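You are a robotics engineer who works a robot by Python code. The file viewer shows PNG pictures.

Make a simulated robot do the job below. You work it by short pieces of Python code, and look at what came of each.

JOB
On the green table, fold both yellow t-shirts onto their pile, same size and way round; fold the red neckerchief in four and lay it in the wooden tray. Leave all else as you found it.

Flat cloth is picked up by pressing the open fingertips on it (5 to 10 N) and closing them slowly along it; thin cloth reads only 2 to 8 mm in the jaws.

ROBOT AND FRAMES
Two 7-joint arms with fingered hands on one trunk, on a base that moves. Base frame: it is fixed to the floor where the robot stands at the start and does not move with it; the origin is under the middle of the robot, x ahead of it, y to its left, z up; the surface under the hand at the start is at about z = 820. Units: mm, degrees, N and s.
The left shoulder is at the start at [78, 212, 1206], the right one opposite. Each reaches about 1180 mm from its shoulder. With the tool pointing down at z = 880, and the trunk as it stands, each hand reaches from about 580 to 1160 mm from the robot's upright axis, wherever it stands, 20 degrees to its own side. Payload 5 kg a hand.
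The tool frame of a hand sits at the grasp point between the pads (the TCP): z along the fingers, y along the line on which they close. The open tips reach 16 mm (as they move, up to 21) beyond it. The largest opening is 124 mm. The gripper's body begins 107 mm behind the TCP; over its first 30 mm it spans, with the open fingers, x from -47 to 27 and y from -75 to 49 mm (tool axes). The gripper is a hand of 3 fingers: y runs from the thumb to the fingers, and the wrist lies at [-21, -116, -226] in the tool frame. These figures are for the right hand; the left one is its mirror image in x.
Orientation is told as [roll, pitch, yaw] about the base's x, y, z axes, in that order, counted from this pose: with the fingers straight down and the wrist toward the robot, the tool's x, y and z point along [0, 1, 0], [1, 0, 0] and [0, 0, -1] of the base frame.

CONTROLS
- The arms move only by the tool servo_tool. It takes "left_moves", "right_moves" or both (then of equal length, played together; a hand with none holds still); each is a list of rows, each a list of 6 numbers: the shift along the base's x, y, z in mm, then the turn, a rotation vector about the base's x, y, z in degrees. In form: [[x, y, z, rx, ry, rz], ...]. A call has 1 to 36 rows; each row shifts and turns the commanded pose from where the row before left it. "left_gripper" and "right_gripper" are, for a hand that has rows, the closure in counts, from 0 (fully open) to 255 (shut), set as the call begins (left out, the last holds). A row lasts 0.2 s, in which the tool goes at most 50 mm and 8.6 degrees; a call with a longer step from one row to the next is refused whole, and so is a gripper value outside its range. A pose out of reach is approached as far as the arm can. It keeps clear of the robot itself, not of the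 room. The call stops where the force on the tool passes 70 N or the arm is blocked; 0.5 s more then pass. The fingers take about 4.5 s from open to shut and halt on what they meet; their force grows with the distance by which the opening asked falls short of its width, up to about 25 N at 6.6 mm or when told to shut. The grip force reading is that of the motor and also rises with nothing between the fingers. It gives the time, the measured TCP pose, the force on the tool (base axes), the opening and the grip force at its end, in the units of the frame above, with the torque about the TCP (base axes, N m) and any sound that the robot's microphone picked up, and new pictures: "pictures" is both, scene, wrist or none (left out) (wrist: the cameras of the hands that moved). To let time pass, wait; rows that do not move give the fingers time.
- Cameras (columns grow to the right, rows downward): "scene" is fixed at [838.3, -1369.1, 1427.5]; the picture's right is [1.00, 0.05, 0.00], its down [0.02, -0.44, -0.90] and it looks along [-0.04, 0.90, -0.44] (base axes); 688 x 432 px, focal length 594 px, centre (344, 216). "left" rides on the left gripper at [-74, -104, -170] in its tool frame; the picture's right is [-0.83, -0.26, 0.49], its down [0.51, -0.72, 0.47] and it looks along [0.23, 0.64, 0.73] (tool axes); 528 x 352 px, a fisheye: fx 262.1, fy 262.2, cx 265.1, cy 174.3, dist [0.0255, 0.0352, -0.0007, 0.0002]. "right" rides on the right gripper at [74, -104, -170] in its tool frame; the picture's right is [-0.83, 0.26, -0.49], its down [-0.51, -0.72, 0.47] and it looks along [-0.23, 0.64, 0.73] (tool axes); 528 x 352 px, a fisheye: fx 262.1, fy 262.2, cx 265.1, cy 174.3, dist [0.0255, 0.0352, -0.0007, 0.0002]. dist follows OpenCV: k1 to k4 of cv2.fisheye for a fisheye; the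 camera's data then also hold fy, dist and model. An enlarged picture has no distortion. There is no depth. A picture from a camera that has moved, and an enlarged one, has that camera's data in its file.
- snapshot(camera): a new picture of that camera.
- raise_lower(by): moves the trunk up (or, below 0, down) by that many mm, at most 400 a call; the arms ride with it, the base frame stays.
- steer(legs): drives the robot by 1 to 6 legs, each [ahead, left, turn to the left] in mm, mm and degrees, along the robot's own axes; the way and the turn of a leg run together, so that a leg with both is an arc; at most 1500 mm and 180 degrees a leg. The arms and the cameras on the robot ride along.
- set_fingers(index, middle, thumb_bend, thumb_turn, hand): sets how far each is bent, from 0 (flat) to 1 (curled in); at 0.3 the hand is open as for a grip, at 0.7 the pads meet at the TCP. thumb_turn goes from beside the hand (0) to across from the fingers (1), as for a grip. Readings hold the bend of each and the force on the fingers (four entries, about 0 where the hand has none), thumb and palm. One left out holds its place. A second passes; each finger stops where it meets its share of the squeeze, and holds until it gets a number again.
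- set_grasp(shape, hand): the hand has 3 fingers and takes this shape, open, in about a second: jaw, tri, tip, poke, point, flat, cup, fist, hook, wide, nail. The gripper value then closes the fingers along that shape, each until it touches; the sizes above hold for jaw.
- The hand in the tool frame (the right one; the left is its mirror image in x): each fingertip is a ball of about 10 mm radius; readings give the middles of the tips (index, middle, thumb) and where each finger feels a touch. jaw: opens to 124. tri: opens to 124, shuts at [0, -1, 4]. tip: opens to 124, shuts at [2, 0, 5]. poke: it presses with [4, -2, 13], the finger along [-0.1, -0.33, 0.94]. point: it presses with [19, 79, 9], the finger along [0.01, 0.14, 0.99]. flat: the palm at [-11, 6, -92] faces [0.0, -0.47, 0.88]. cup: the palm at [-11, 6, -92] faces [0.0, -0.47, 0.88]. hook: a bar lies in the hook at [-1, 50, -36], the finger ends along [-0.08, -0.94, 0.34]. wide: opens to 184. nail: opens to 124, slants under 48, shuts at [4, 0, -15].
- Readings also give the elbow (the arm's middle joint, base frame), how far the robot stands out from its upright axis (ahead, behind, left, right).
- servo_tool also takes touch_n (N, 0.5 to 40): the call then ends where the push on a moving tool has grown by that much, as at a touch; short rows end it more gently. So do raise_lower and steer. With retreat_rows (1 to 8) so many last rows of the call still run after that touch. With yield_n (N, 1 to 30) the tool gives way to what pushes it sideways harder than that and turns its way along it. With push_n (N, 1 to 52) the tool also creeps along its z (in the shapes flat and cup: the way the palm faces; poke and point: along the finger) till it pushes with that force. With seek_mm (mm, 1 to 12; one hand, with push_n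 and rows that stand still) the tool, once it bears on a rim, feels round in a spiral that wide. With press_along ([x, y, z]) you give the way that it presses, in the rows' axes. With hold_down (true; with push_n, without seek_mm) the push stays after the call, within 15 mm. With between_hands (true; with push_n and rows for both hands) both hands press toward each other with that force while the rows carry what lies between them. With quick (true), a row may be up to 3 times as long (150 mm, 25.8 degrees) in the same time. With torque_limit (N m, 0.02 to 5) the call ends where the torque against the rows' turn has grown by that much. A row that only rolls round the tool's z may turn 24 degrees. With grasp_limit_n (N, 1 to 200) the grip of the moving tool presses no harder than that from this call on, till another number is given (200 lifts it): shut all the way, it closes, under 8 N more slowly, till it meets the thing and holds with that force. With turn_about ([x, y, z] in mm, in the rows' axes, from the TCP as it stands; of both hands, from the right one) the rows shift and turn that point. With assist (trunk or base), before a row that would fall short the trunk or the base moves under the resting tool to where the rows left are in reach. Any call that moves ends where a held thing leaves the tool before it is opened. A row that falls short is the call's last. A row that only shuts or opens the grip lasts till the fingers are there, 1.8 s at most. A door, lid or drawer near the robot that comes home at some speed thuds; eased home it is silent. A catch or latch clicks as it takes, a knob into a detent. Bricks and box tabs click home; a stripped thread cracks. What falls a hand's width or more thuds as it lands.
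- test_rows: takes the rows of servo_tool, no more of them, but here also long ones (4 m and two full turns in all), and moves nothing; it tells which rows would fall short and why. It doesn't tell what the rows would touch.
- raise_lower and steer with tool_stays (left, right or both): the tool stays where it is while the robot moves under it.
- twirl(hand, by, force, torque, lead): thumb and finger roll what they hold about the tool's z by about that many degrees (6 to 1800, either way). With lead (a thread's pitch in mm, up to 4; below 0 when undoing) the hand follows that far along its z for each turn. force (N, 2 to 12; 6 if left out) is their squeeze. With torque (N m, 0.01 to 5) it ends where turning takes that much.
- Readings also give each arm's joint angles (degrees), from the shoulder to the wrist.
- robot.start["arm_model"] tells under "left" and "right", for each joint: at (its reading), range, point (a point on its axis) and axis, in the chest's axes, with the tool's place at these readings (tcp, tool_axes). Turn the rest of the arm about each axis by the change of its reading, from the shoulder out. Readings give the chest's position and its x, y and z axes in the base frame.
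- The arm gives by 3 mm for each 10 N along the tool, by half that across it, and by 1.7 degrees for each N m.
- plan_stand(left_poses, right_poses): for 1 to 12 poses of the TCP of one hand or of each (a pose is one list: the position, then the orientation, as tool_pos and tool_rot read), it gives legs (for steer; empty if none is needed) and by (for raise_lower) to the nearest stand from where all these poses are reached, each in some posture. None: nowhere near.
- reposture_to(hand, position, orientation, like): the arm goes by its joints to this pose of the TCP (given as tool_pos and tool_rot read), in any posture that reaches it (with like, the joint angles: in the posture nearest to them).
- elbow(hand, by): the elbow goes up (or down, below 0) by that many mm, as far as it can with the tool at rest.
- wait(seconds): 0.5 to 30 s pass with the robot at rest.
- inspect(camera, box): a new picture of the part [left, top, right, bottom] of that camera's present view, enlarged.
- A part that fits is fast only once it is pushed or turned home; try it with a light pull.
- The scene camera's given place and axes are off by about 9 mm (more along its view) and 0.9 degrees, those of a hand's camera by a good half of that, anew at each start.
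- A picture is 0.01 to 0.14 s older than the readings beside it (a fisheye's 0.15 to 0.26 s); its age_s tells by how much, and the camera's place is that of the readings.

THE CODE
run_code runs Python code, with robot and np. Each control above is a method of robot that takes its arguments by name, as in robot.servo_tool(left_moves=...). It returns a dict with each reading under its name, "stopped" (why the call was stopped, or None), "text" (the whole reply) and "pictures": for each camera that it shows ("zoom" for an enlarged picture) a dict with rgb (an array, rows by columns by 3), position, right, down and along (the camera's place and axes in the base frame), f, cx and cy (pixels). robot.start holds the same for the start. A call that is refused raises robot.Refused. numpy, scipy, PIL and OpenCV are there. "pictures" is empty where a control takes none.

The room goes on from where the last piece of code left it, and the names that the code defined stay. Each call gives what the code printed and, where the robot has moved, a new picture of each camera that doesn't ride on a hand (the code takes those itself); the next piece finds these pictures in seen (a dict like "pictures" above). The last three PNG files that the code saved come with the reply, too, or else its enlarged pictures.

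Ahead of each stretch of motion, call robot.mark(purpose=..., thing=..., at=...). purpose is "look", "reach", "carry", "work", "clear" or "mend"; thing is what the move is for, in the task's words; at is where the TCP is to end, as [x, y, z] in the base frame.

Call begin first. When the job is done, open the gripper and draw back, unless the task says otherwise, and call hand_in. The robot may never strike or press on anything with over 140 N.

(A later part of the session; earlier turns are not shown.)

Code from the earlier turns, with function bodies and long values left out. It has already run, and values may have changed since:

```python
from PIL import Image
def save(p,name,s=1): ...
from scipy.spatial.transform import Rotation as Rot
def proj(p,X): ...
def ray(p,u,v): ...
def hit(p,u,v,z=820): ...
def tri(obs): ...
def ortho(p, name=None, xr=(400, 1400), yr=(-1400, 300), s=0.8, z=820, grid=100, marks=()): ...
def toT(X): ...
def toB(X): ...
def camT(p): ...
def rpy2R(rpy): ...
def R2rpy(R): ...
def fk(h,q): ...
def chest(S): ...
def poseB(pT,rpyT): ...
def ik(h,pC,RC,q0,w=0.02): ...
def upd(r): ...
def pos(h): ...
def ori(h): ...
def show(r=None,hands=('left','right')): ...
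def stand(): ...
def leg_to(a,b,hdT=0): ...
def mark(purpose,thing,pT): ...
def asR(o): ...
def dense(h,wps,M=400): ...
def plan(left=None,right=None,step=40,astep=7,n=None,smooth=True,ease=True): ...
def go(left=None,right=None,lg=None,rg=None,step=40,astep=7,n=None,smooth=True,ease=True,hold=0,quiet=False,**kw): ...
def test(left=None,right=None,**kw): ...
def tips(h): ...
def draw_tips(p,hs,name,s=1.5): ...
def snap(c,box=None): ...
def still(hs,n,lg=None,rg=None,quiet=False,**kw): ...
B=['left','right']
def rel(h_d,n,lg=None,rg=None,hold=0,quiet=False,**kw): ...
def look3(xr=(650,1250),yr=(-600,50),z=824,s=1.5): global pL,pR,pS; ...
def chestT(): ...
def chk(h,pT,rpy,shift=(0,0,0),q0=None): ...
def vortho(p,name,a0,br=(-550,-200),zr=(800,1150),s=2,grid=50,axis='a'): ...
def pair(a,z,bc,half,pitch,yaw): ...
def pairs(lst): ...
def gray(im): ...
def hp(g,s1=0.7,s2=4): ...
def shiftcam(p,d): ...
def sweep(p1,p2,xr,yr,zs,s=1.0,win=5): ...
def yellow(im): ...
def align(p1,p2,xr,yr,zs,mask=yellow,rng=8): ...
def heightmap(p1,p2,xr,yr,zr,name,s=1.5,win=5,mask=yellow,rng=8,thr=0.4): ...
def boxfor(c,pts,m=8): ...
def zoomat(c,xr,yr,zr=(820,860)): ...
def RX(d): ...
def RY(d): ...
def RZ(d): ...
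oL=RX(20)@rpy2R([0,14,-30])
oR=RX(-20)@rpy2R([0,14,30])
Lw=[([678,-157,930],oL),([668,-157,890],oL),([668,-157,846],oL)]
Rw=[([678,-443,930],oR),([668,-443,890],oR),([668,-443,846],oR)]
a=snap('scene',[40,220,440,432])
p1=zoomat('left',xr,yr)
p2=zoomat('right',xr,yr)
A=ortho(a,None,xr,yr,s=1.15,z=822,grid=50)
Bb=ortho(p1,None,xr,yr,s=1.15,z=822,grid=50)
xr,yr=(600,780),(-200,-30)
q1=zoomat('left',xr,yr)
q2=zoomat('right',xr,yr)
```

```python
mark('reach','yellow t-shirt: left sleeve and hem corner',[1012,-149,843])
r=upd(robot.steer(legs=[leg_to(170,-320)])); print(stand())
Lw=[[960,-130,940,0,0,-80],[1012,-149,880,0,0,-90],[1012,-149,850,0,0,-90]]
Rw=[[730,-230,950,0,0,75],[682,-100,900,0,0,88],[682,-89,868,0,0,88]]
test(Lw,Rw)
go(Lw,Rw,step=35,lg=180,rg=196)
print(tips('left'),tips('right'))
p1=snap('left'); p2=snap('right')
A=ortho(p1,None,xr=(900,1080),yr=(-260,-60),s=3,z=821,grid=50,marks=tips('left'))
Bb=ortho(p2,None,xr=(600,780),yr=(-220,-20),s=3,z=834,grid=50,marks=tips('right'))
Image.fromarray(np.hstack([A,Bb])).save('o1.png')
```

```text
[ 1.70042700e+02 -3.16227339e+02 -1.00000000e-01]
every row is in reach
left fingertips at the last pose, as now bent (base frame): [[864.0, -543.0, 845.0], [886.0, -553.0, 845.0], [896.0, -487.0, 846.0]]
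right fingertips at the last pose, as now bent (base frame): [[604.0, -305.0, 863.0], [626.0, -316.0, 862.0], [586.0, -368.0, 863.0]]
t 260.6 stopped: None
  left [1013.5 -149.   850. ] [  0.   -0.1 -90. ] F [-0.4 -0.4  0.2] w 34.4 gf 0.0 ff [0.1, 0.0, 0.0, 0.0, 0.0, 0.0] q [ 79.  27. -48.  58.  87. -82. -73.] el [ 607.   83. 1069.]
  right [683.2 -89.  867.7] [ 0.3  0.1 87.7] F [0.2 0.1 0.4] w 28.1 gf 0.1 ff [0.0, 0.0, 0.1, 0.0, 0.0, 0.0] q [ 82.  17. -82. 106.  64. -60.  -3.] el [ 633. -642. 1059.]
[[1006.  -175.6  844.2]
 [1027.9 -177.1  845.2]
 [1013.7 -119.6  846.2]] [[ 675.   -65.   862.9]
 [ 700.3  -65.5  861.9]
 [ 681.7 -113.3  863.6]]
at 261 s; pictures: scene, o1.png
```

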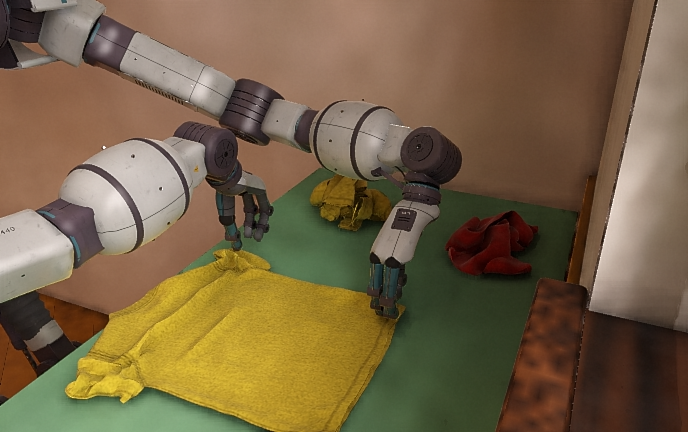

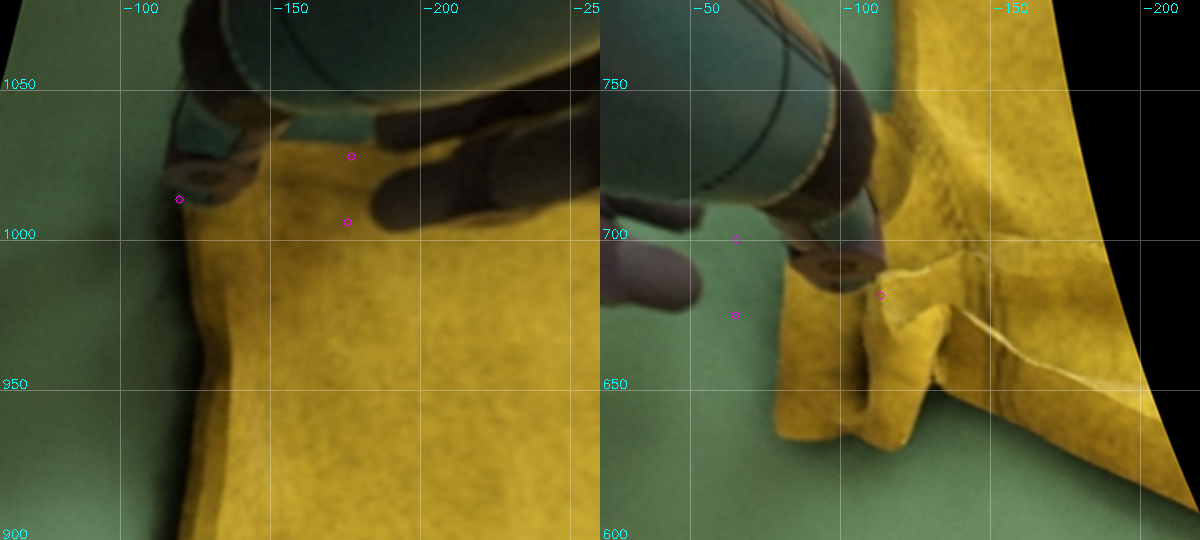

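```python
go([[1010,-152,842,0,0,-90]],[[672,-88,843,0,0,88]],step=12,quiet=True)
still(B,5,push_n=6,quiet=True)
mark('work','yellow t-shirt: fold left side',[1018,-226,850])
rel({'left':[0,-22,0],'right':[0,-10,0]},6,lg=255,rg=255,hold=3,push_n=6,grasp_limit_n=12)
go([[1012,-178,852,0,0,-90],[1015,-186,866,0,0,-90],[1018,-196,872,0,0,-90]],[[670,-105,880,0,0,88],[668,-145,935,0,0,88],[668,-200,955,0,0,88]],step=20)
a=snap('scene',[120,200,440,400]); save(a,'z3.png',1.5)
p1=snap('left',[280,0,528,352]); save(p1,'z1.png',1.6)
```

```text
t 265.3 stopped: None
  left [1009.  -174.2  833.9] [  0.1  -0.2 -89.9] F [-0.9  0.6  5.5] w 0.0 gf 11.5 ff [0.0, 0.1, 0.0, 0.0, 0.0, 0.0] q [ 78.  25. -48.  58.  86. -80. -72.] el [ 606.   71. 1058.]
  right [671.2 -97.2 835.1] [-0.3 -0.1 88.3] F [ 0.1 -0.4  5.5] w 0.0 gf 12.1 ff [0.1, 0.0, 0.0, 0.0, 0.0, 0.1] q [ 80.  19. -83. 107.  61. -58.  -4.] el [ 620. -651. 1041.]
t 267.9 stopped: None
  left [1018.1 -195.3  868.5] [ -0.2   0.3 -89.9] F [-1.  -0.1  0.3] w 0.0 gf 11.8 ff [0.1, 0.0, 0.0, 0.0, 0.0, 0.0] q [ 80.  24. -48.  59.  85. -82. -68.] el [ 621.   59. 1073.]
  right [ 668.8 -200.2  951.9] [ 0.1 -0.1 88.2] F [ 0.8  0.1 -0.2] w 0.0 gf 11.7 ff [0.1, 0.0, 0.0, 0.0, 0.0, 0.0] q [ 86.  31. -76. 120.  72. -64.  -4.] el [ 613. -748. 1104.]
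at 270 s; pictures: scene, z3.png, z1.png
```

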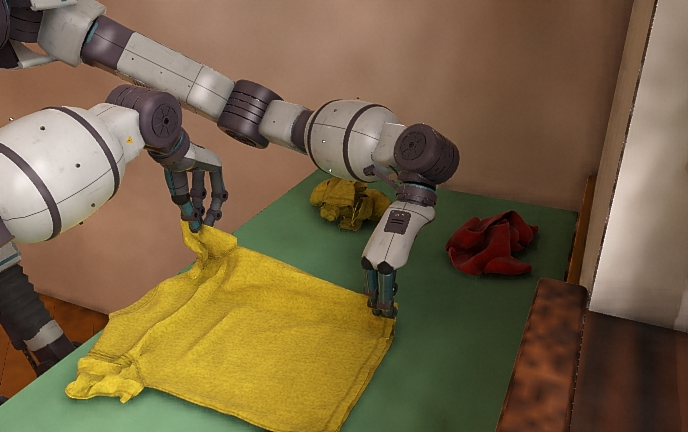

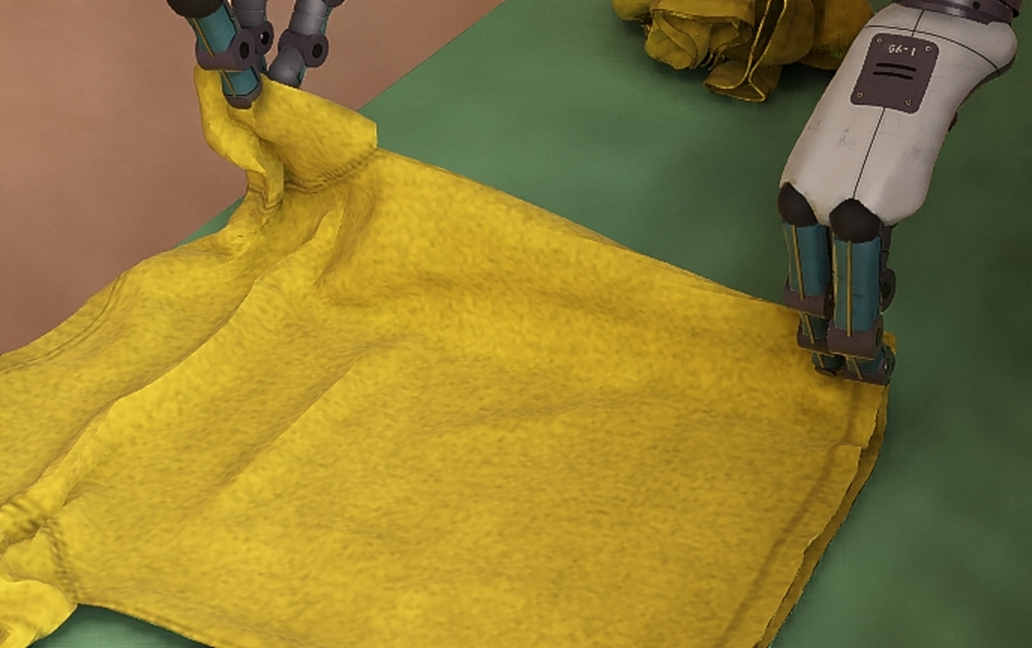

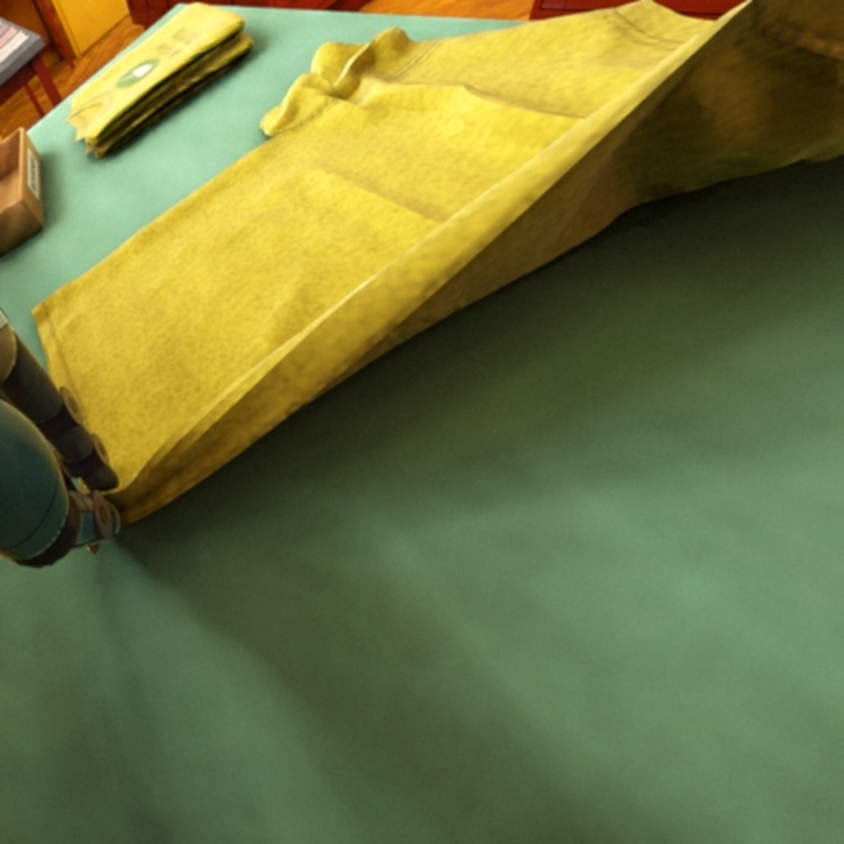

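```python
go([[1018,-208,866,0,0,-90],[1017,-218,858,0,0,-90],[1016,-224,849,0,0,-90]],[[668,-255,930,0,0,88],[668,-295,890,0,0,88],[669,-310,858,0,0,88]],step=20)
def look(xr=(550,1100),yr=(-580,-100),z=826,s=1.4,cams=('scene','left','right')):
    ims=[]; out={}
    for c in cams:
        out[c]=zoomat(c,xr,yr,(z,z)); ims.append(ortho(out[c],None,xr,yr,s,z,50))
    Image.fromarray(np.hstack(ims[:2])).save('o1.png')
    if len(ims)>2: Image.fromarray(ims[2]).save('o2.png')
    return out
V=look(); save(V['scene'],'z3.png',1.5)
```

```text
t 275.4 stopped: None
  left [1016.3 -224.2  848.9] [ -0.1  -0.1 -90.4] F [-1.  -0.4  0.2] w 0.0 gf 11.7 ff [0.1, 0.1, 0.0, 0.0, 0.0, 0.0] q [ 79.  22. -48.  58.  84. -80. -69.] el [ 622.   42. 1063.]
  right [ 669.3 -309.6  858. ] [ 0.2 -0.1 87.8] F [1.  0.3 0.2] w 0.0 gf 11.6 ff [0.1, 0.0, 0.0, 0.0, 0.1, 0.0] q [ 77.  44. -77. 121.  73. -56. -17.] el [ 532. -841. 1086.]
at 279 s; pictures: scene, o1.png, o2.png, z3.png
```

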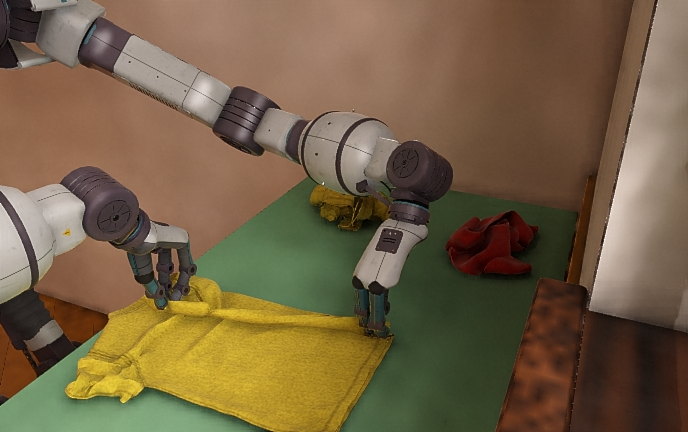

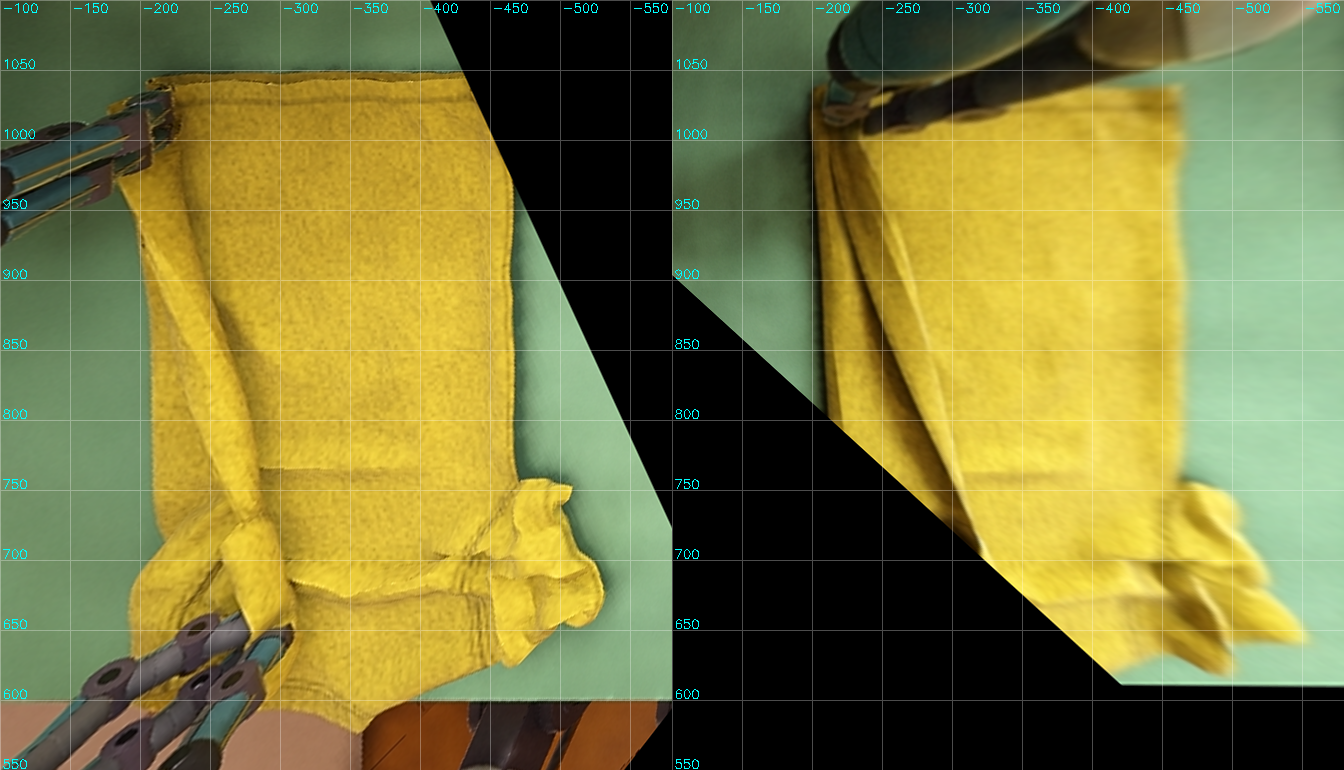

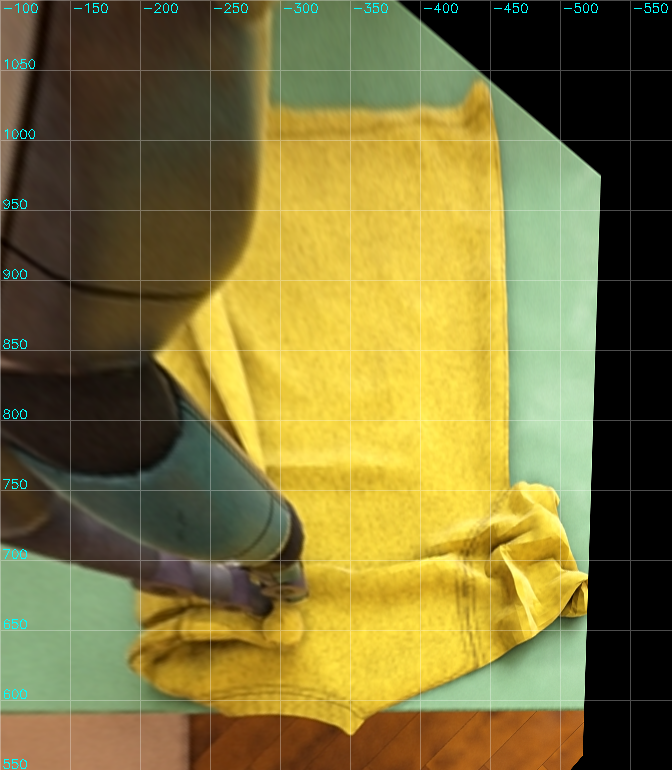

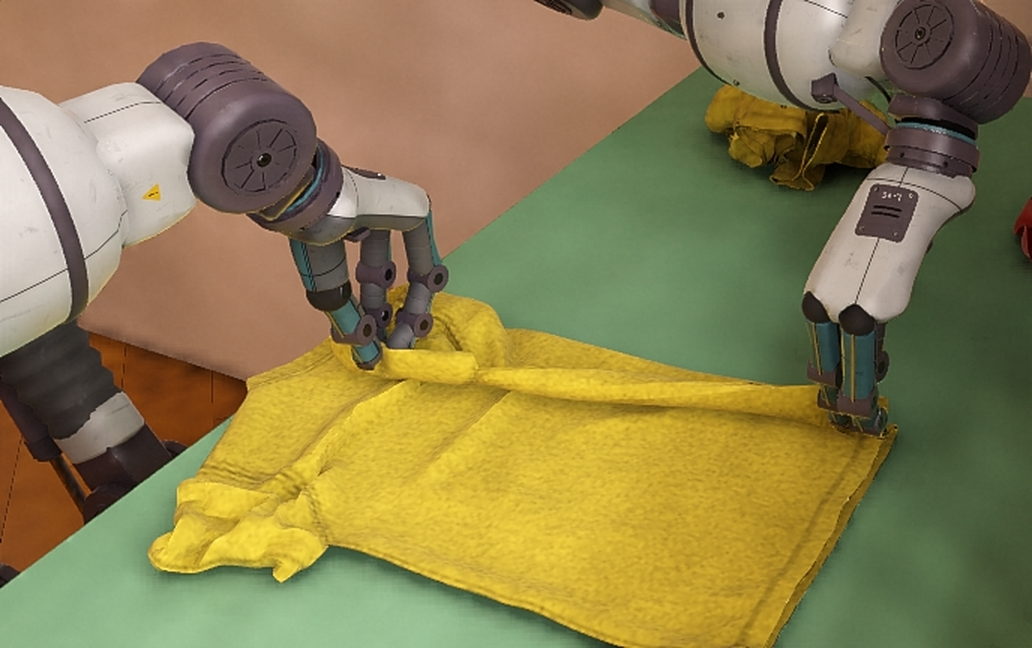

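```python
mark('clear','yellow t-shirt: left flap',[1015,-330,890])
go([[1015,-243,846,0,-10,-90],[1014,-305,845,0,-10,-90],[1012,-335,890,0,-5,-90]],[[666,-334,852,0,10,88],[660,-405,850,0,10,88],[660,-435,900,0,5,88]],step=7,lg=178,rg=178,quiet=True)
V=look(); save(V['scene'],'z3.png',1.5)
```

```text
at 285 s; pictures: scene, o1.png, o2.png, z3.png
```

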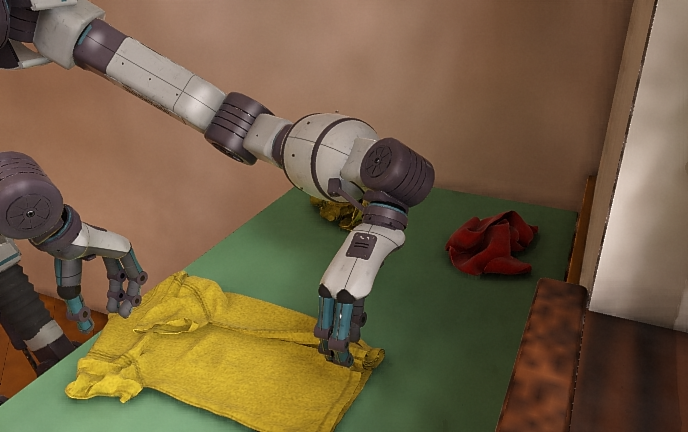

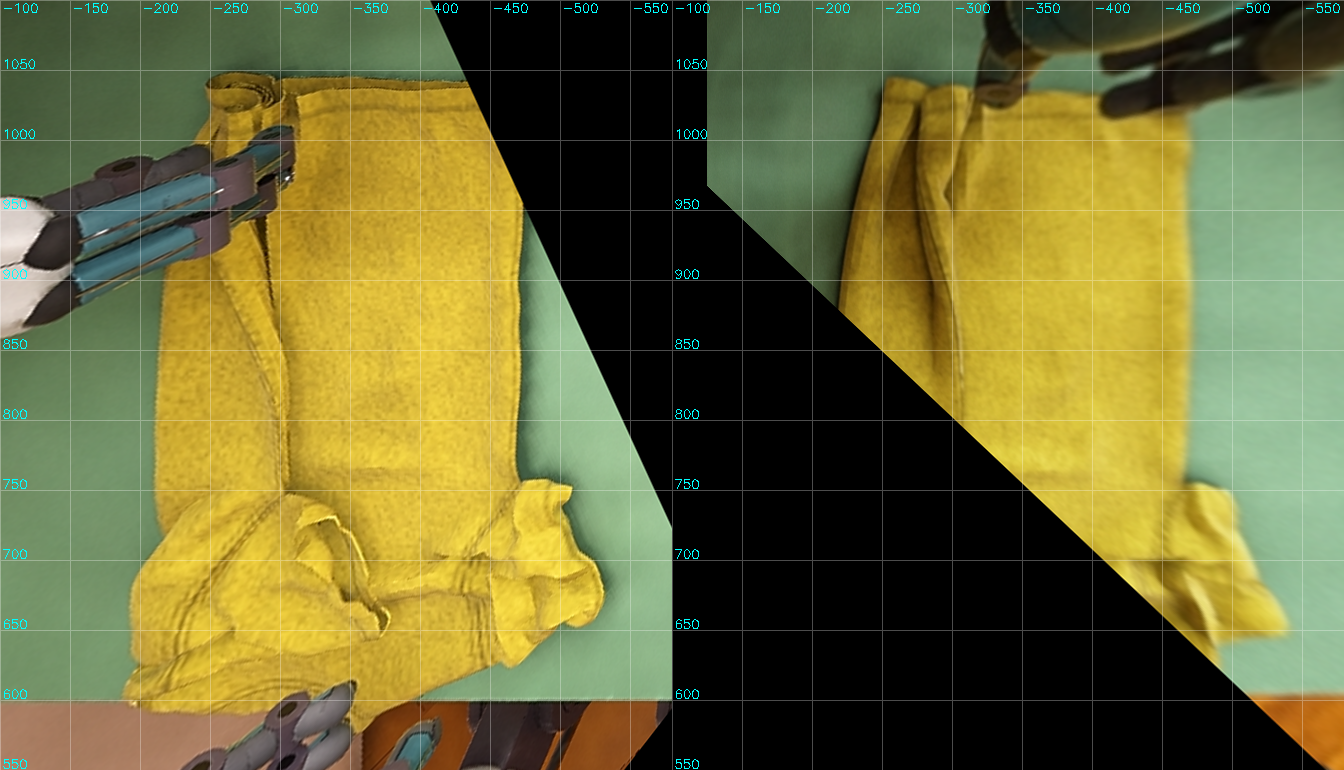

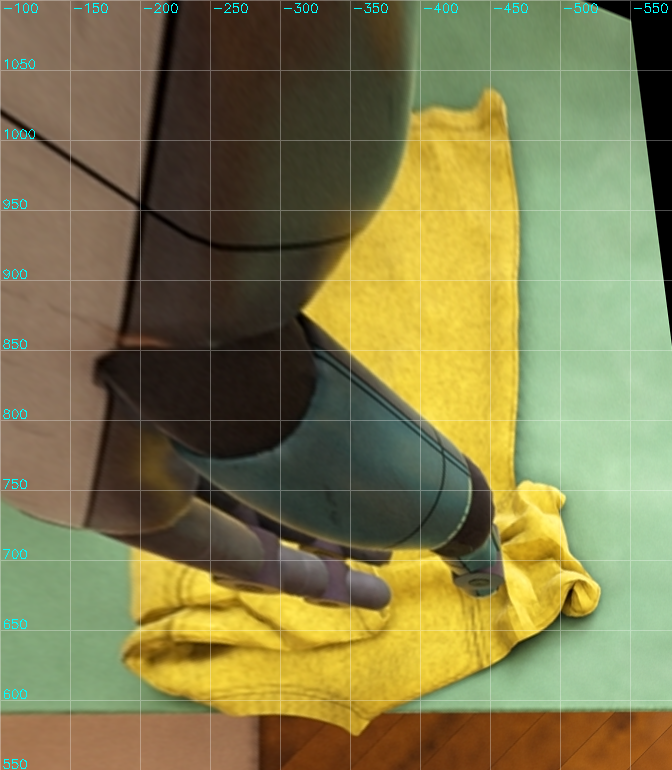

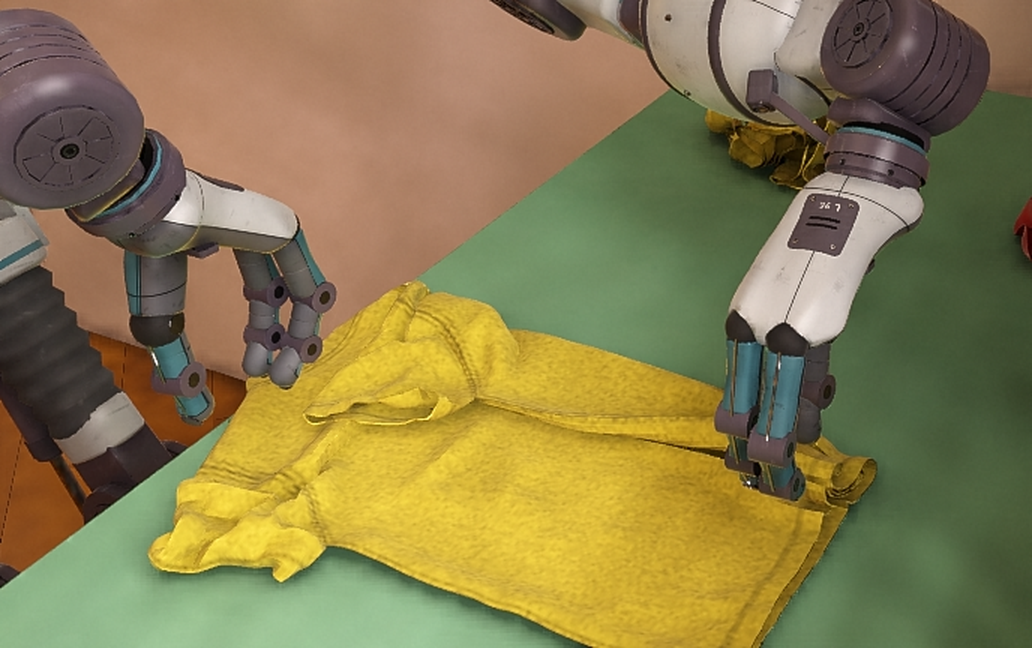

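```python
a=snap('scene',[335,320,405,385]); save(a,'z3.png',1.5)
p1=snap('left',[220,230,370,352]); save(p1,'z1.png',1.6)
```

```text
at 285 s; pictures: z3.png, z1.png
```

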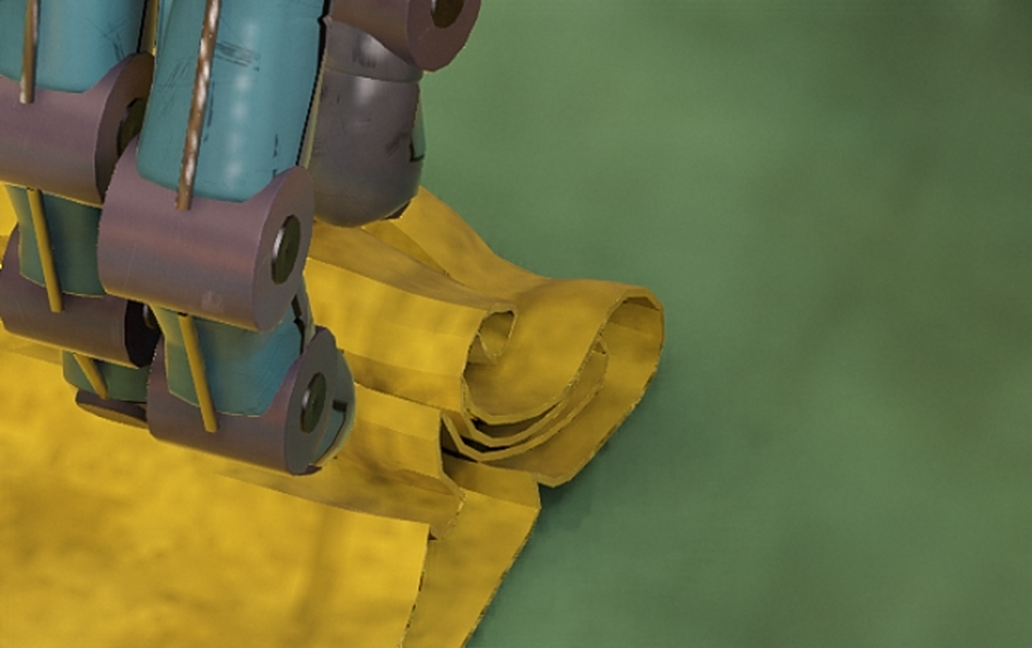

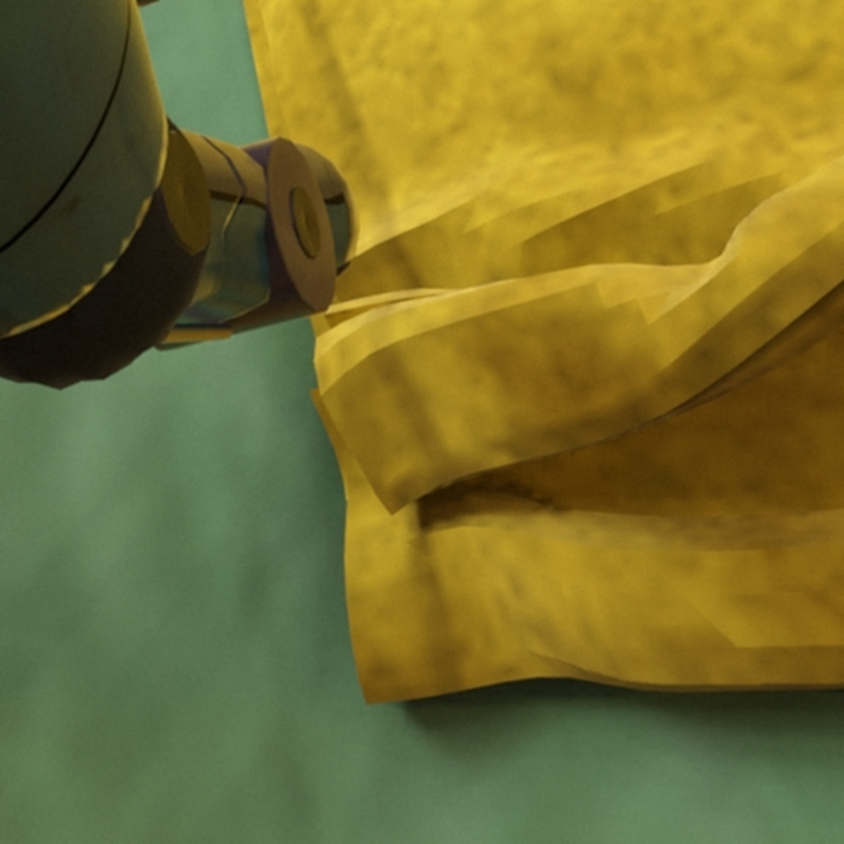

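```python
mark('reach','yellow t-shirt: right sleeve and hem corner',[1015,-443,843])
Lw=[[1015,-420,885,0,0,-90],[1015,-443,865,0,0,-90]]
Rw=[[664,-490,895,0,0,90],[668,-507,872,0,0,90]]
go(Lw,Rw,step=20,lg=190,rg=182,quiet=True)
print(tips('left'),tips('right'))
p1=snap('left',[200,120,380,300]); p2=snap('right',[150,150,330,330]); save(p2,'z2.png',1.5); save(p1,'z1.png',1.5)
A=ortho(p1,None,xr=(900,1080),yr=(-540,-340),s=3,z=823,grid=50,marks=tips('left'))
Bb=ortho(p2,None,xr=(600,780),yr=(-580,-380),s=3,z=830,grid=50,marks=tips('right'))
Image.fromarray(np.hstack([A,Bb])).save('o1.png')
```

```text
[[1007.2 -469.1  860.5]
 [1030.3 -468.8  860.2]
 [1014.4 -417.   861.7]] [[ 660.1 -479.2  867.2]
 [ 683.7 -479.6  867.2]
 [ 667.6 -536.4  867.8]]
at 287 s; pictures: scene, z2.png, z1.png, o1.png
```

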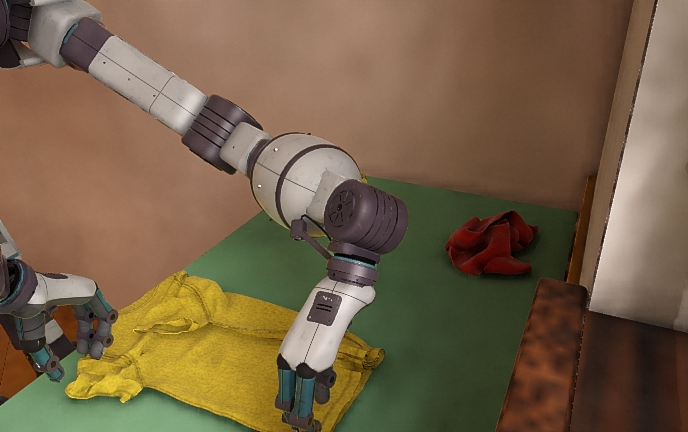

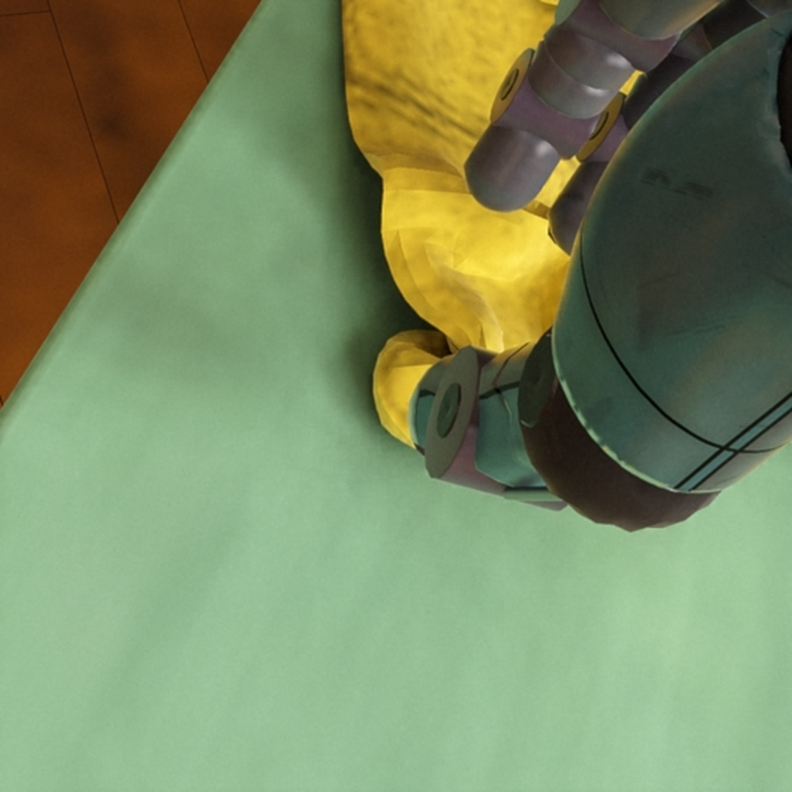

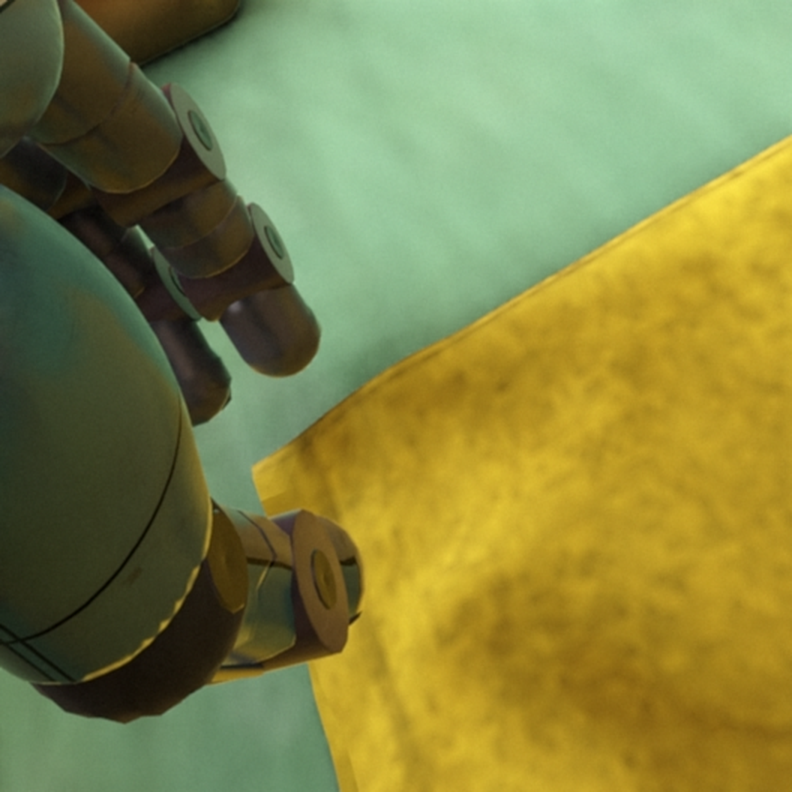

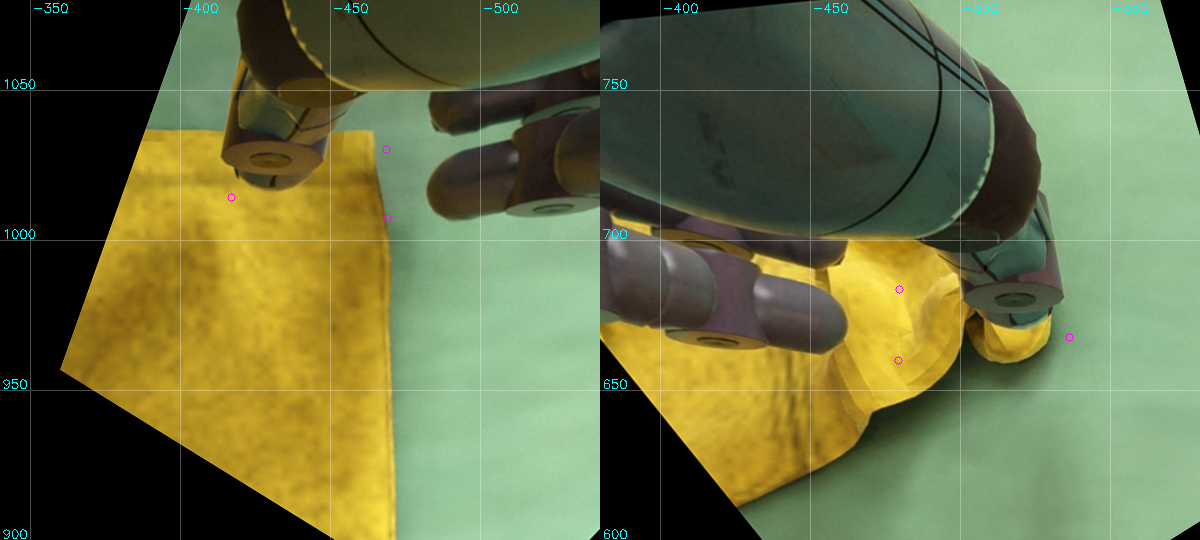

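```python
go([[1015,-440,842,0,0,-90]],[[671,-509,845,0,0,90]],step=12,quiet=True)
still(B,6,push_n=6,quiet=True)
mark('work','yellow t-shirt: fold right side',[1015,-385,848])
rel({'left':[0,15,0],'right':[0,20,0]},6,lg=255,rg=255,hold=3,push_n=6,grasp_limit_n=12)
go([[1016,-421,850,0,0,-90],[1017,-412,862,0,0,-90],[1018,-404,866,0,0,-90]],[[668,-485,885,0,0,90],[664,-450,935,0,0,90],[662,-400,955,0,0,90]],step=20)
a=snap('scene',[80,250,400,432]); save(a,'z3.png',1.5)
p1=snap('left'); save(p1,'z1.png',2)
```

```text
t 292.5 stopped: None
  left [1015.4 -425.5  834.5] [  0.2  -0.3 -90. ] F [-0.6 -1.7  5.7] w 0.0 gf 12.2 ff [0.0, 0.1, 0.0, 0.0, 0.1, 0.0] q [ 82.   6. -53.  49.  78. -73. -62.] el [ 651.  -92. 1067.]
  right [ 668.  -488.6  834. ] [ 0.  -0.1 90. ] F [-0.5  0.4  4.9] w 0.0 gf 11.7 ff [0.0, 0.0, 0.0, 0.0, 3.0, 0.0] q [ 73.  64. -75. 120.  90. -52. -45.] el [ 421. -946. 1144.]
t 295.6 stopped: None
  left [1018.1 -403.9  862.5] [  0.    0.2 -90. ] F [-0.3 -0.2  0.1] w 0.0 gf 11.8 ff [0.1, 0.0, 0.0, 0.1, 0.0, 0.1] q [ 83.   8. -52.  53.  78. -76. -60.] el [ 654.  -72. 1074.]
  right [ 663.9 -400.   952.7] [-0.  -0.1 89.9] F [ 0.5  0.  -0.2] w 0.0 gf 11.9 ff [0.0, 0.0, 0.1, 0.1, 0.0, 0.0] q [ 82.  56. -71. 128.  88. -60. -26.] el [ 487. -912. 1153.]
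at 296 s; pictures: scene, z3.png, z1.png
```

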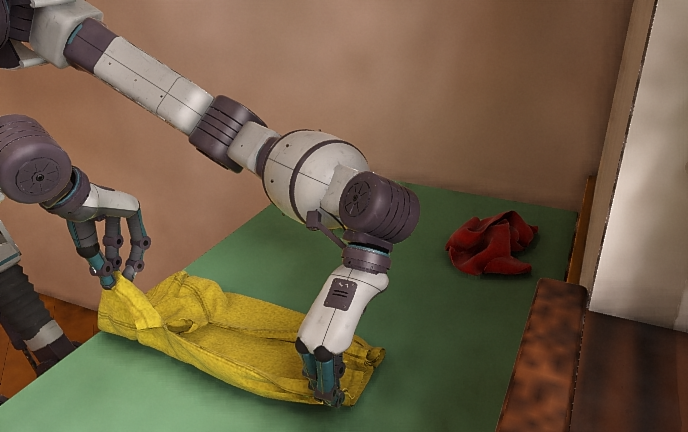

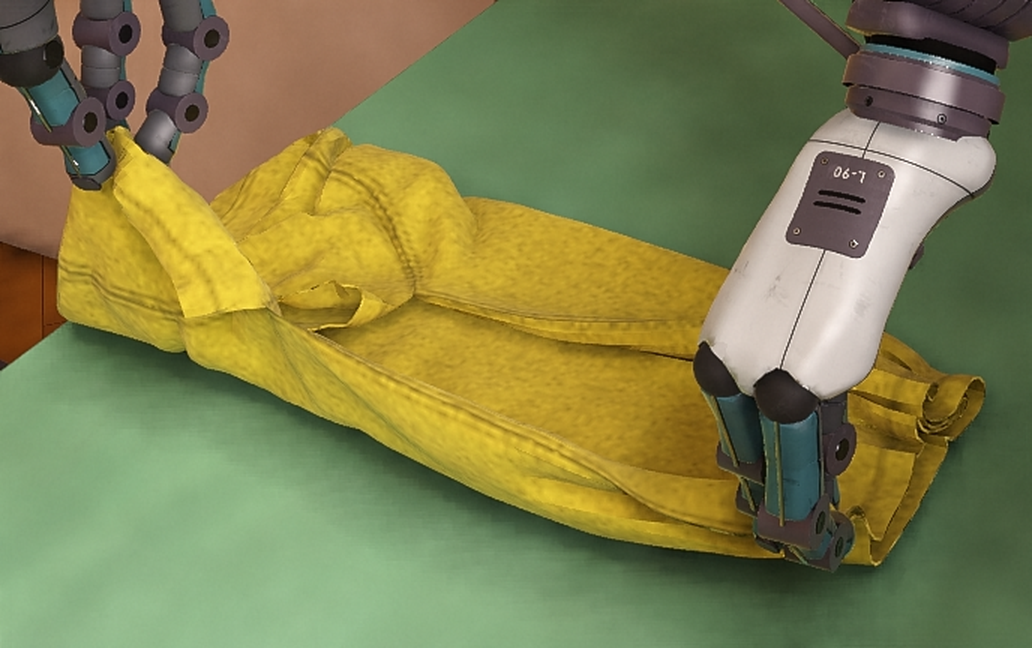

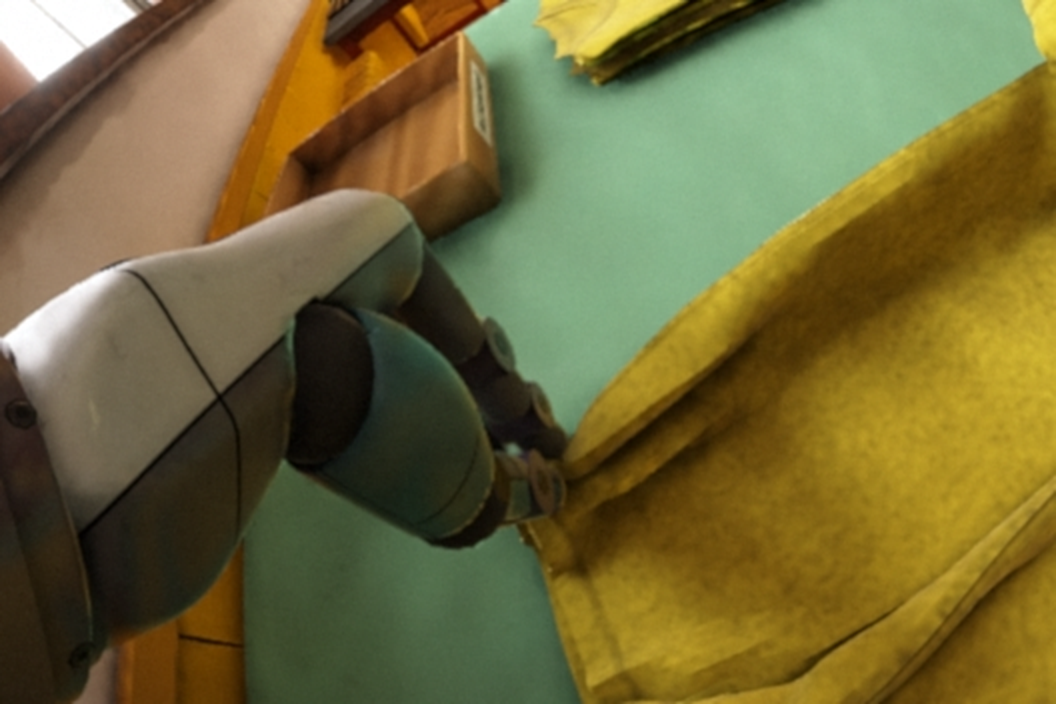

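```python
go([[1018,-394,860,0,0,-90],[1017,-386,855,0,0,-90],[1016,-382,848,0,0,-90]],[[660,-345,935,0,0,90],[658,-300,895,0,0,90],[658,-282,866,0,0,90]],step=20,quiet=True)
V=look(); save(V['scene'],'z3.png',1.5)
```

```text
at 298 s; pictures: scene, o1.png, o2.png, z3.png
```

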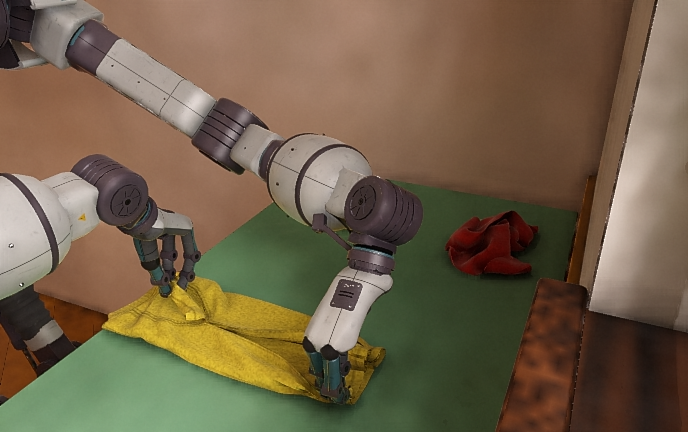

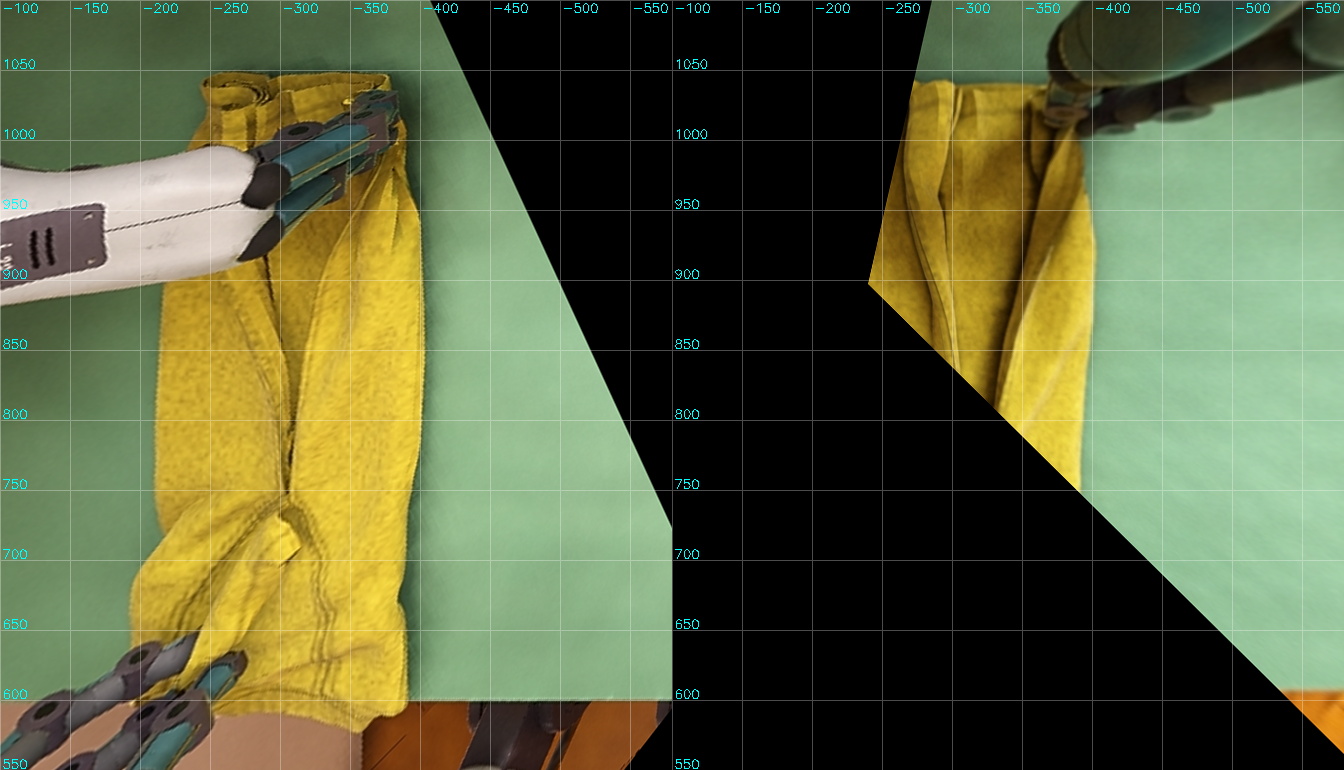

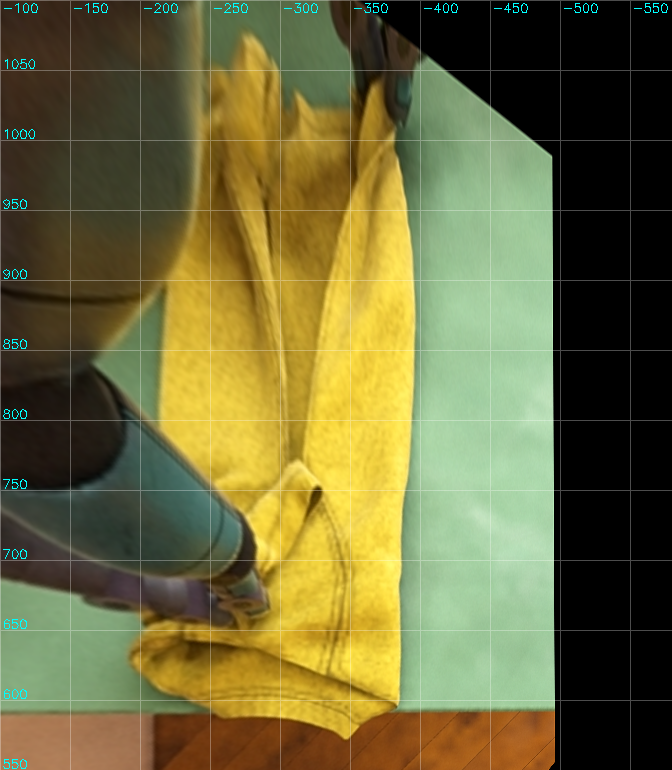

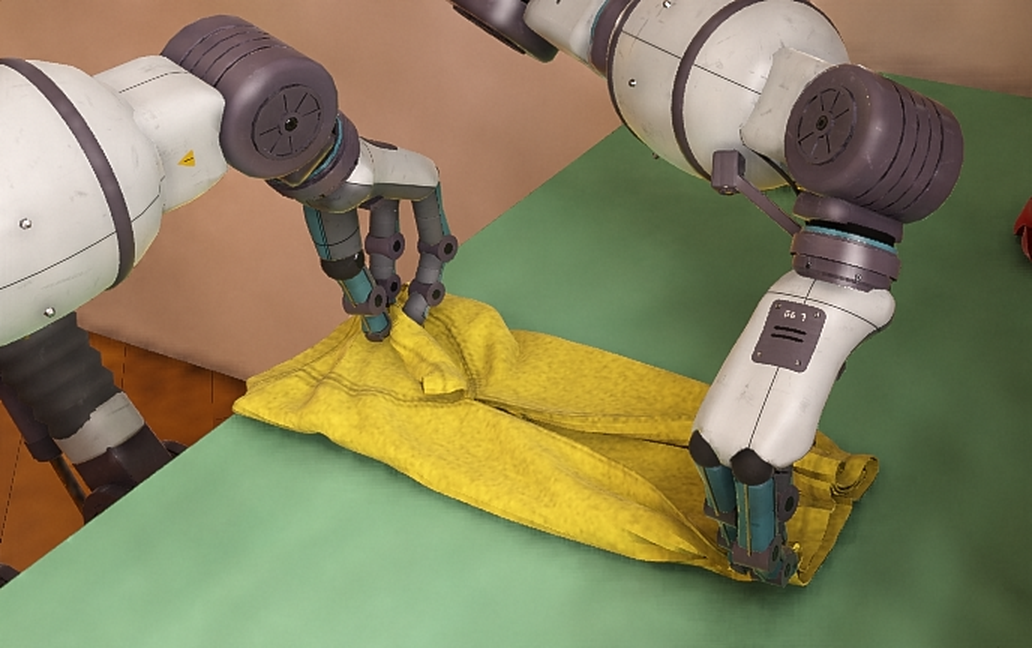

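```python
go([[1016,-404,843,0,0,-90]],[[658,-300,862,0,0,90]],step=8,quiet=True)
mark('clear','yellow t-shirt: right flap',[1015,-335,890])
go([[1016,-381,848,0,0,-90],[1015,-350,851,0,0,-90],[1012,-335,890,0,0,-90]],[[658,-280,862,0,0,90],[658,-235,864,0,0,90],[658,-225,905,0,0,88]],step=7,lg=178,rg=178,quiet=True)
Lw=[[990,-260,930,0,0,-55],[930,-200,950,0,0,-20]]
Rw=[[740,-380,950,0,0,50],[800,-430,960,0,0,20]]
go(Lw,Rw,step=35,quiet=True)
V=look(); save(V['scene'],'z3.png',1.5)
```

```text
at 307 s; pictures: scene, o1.png, o2.png, z3.png
```

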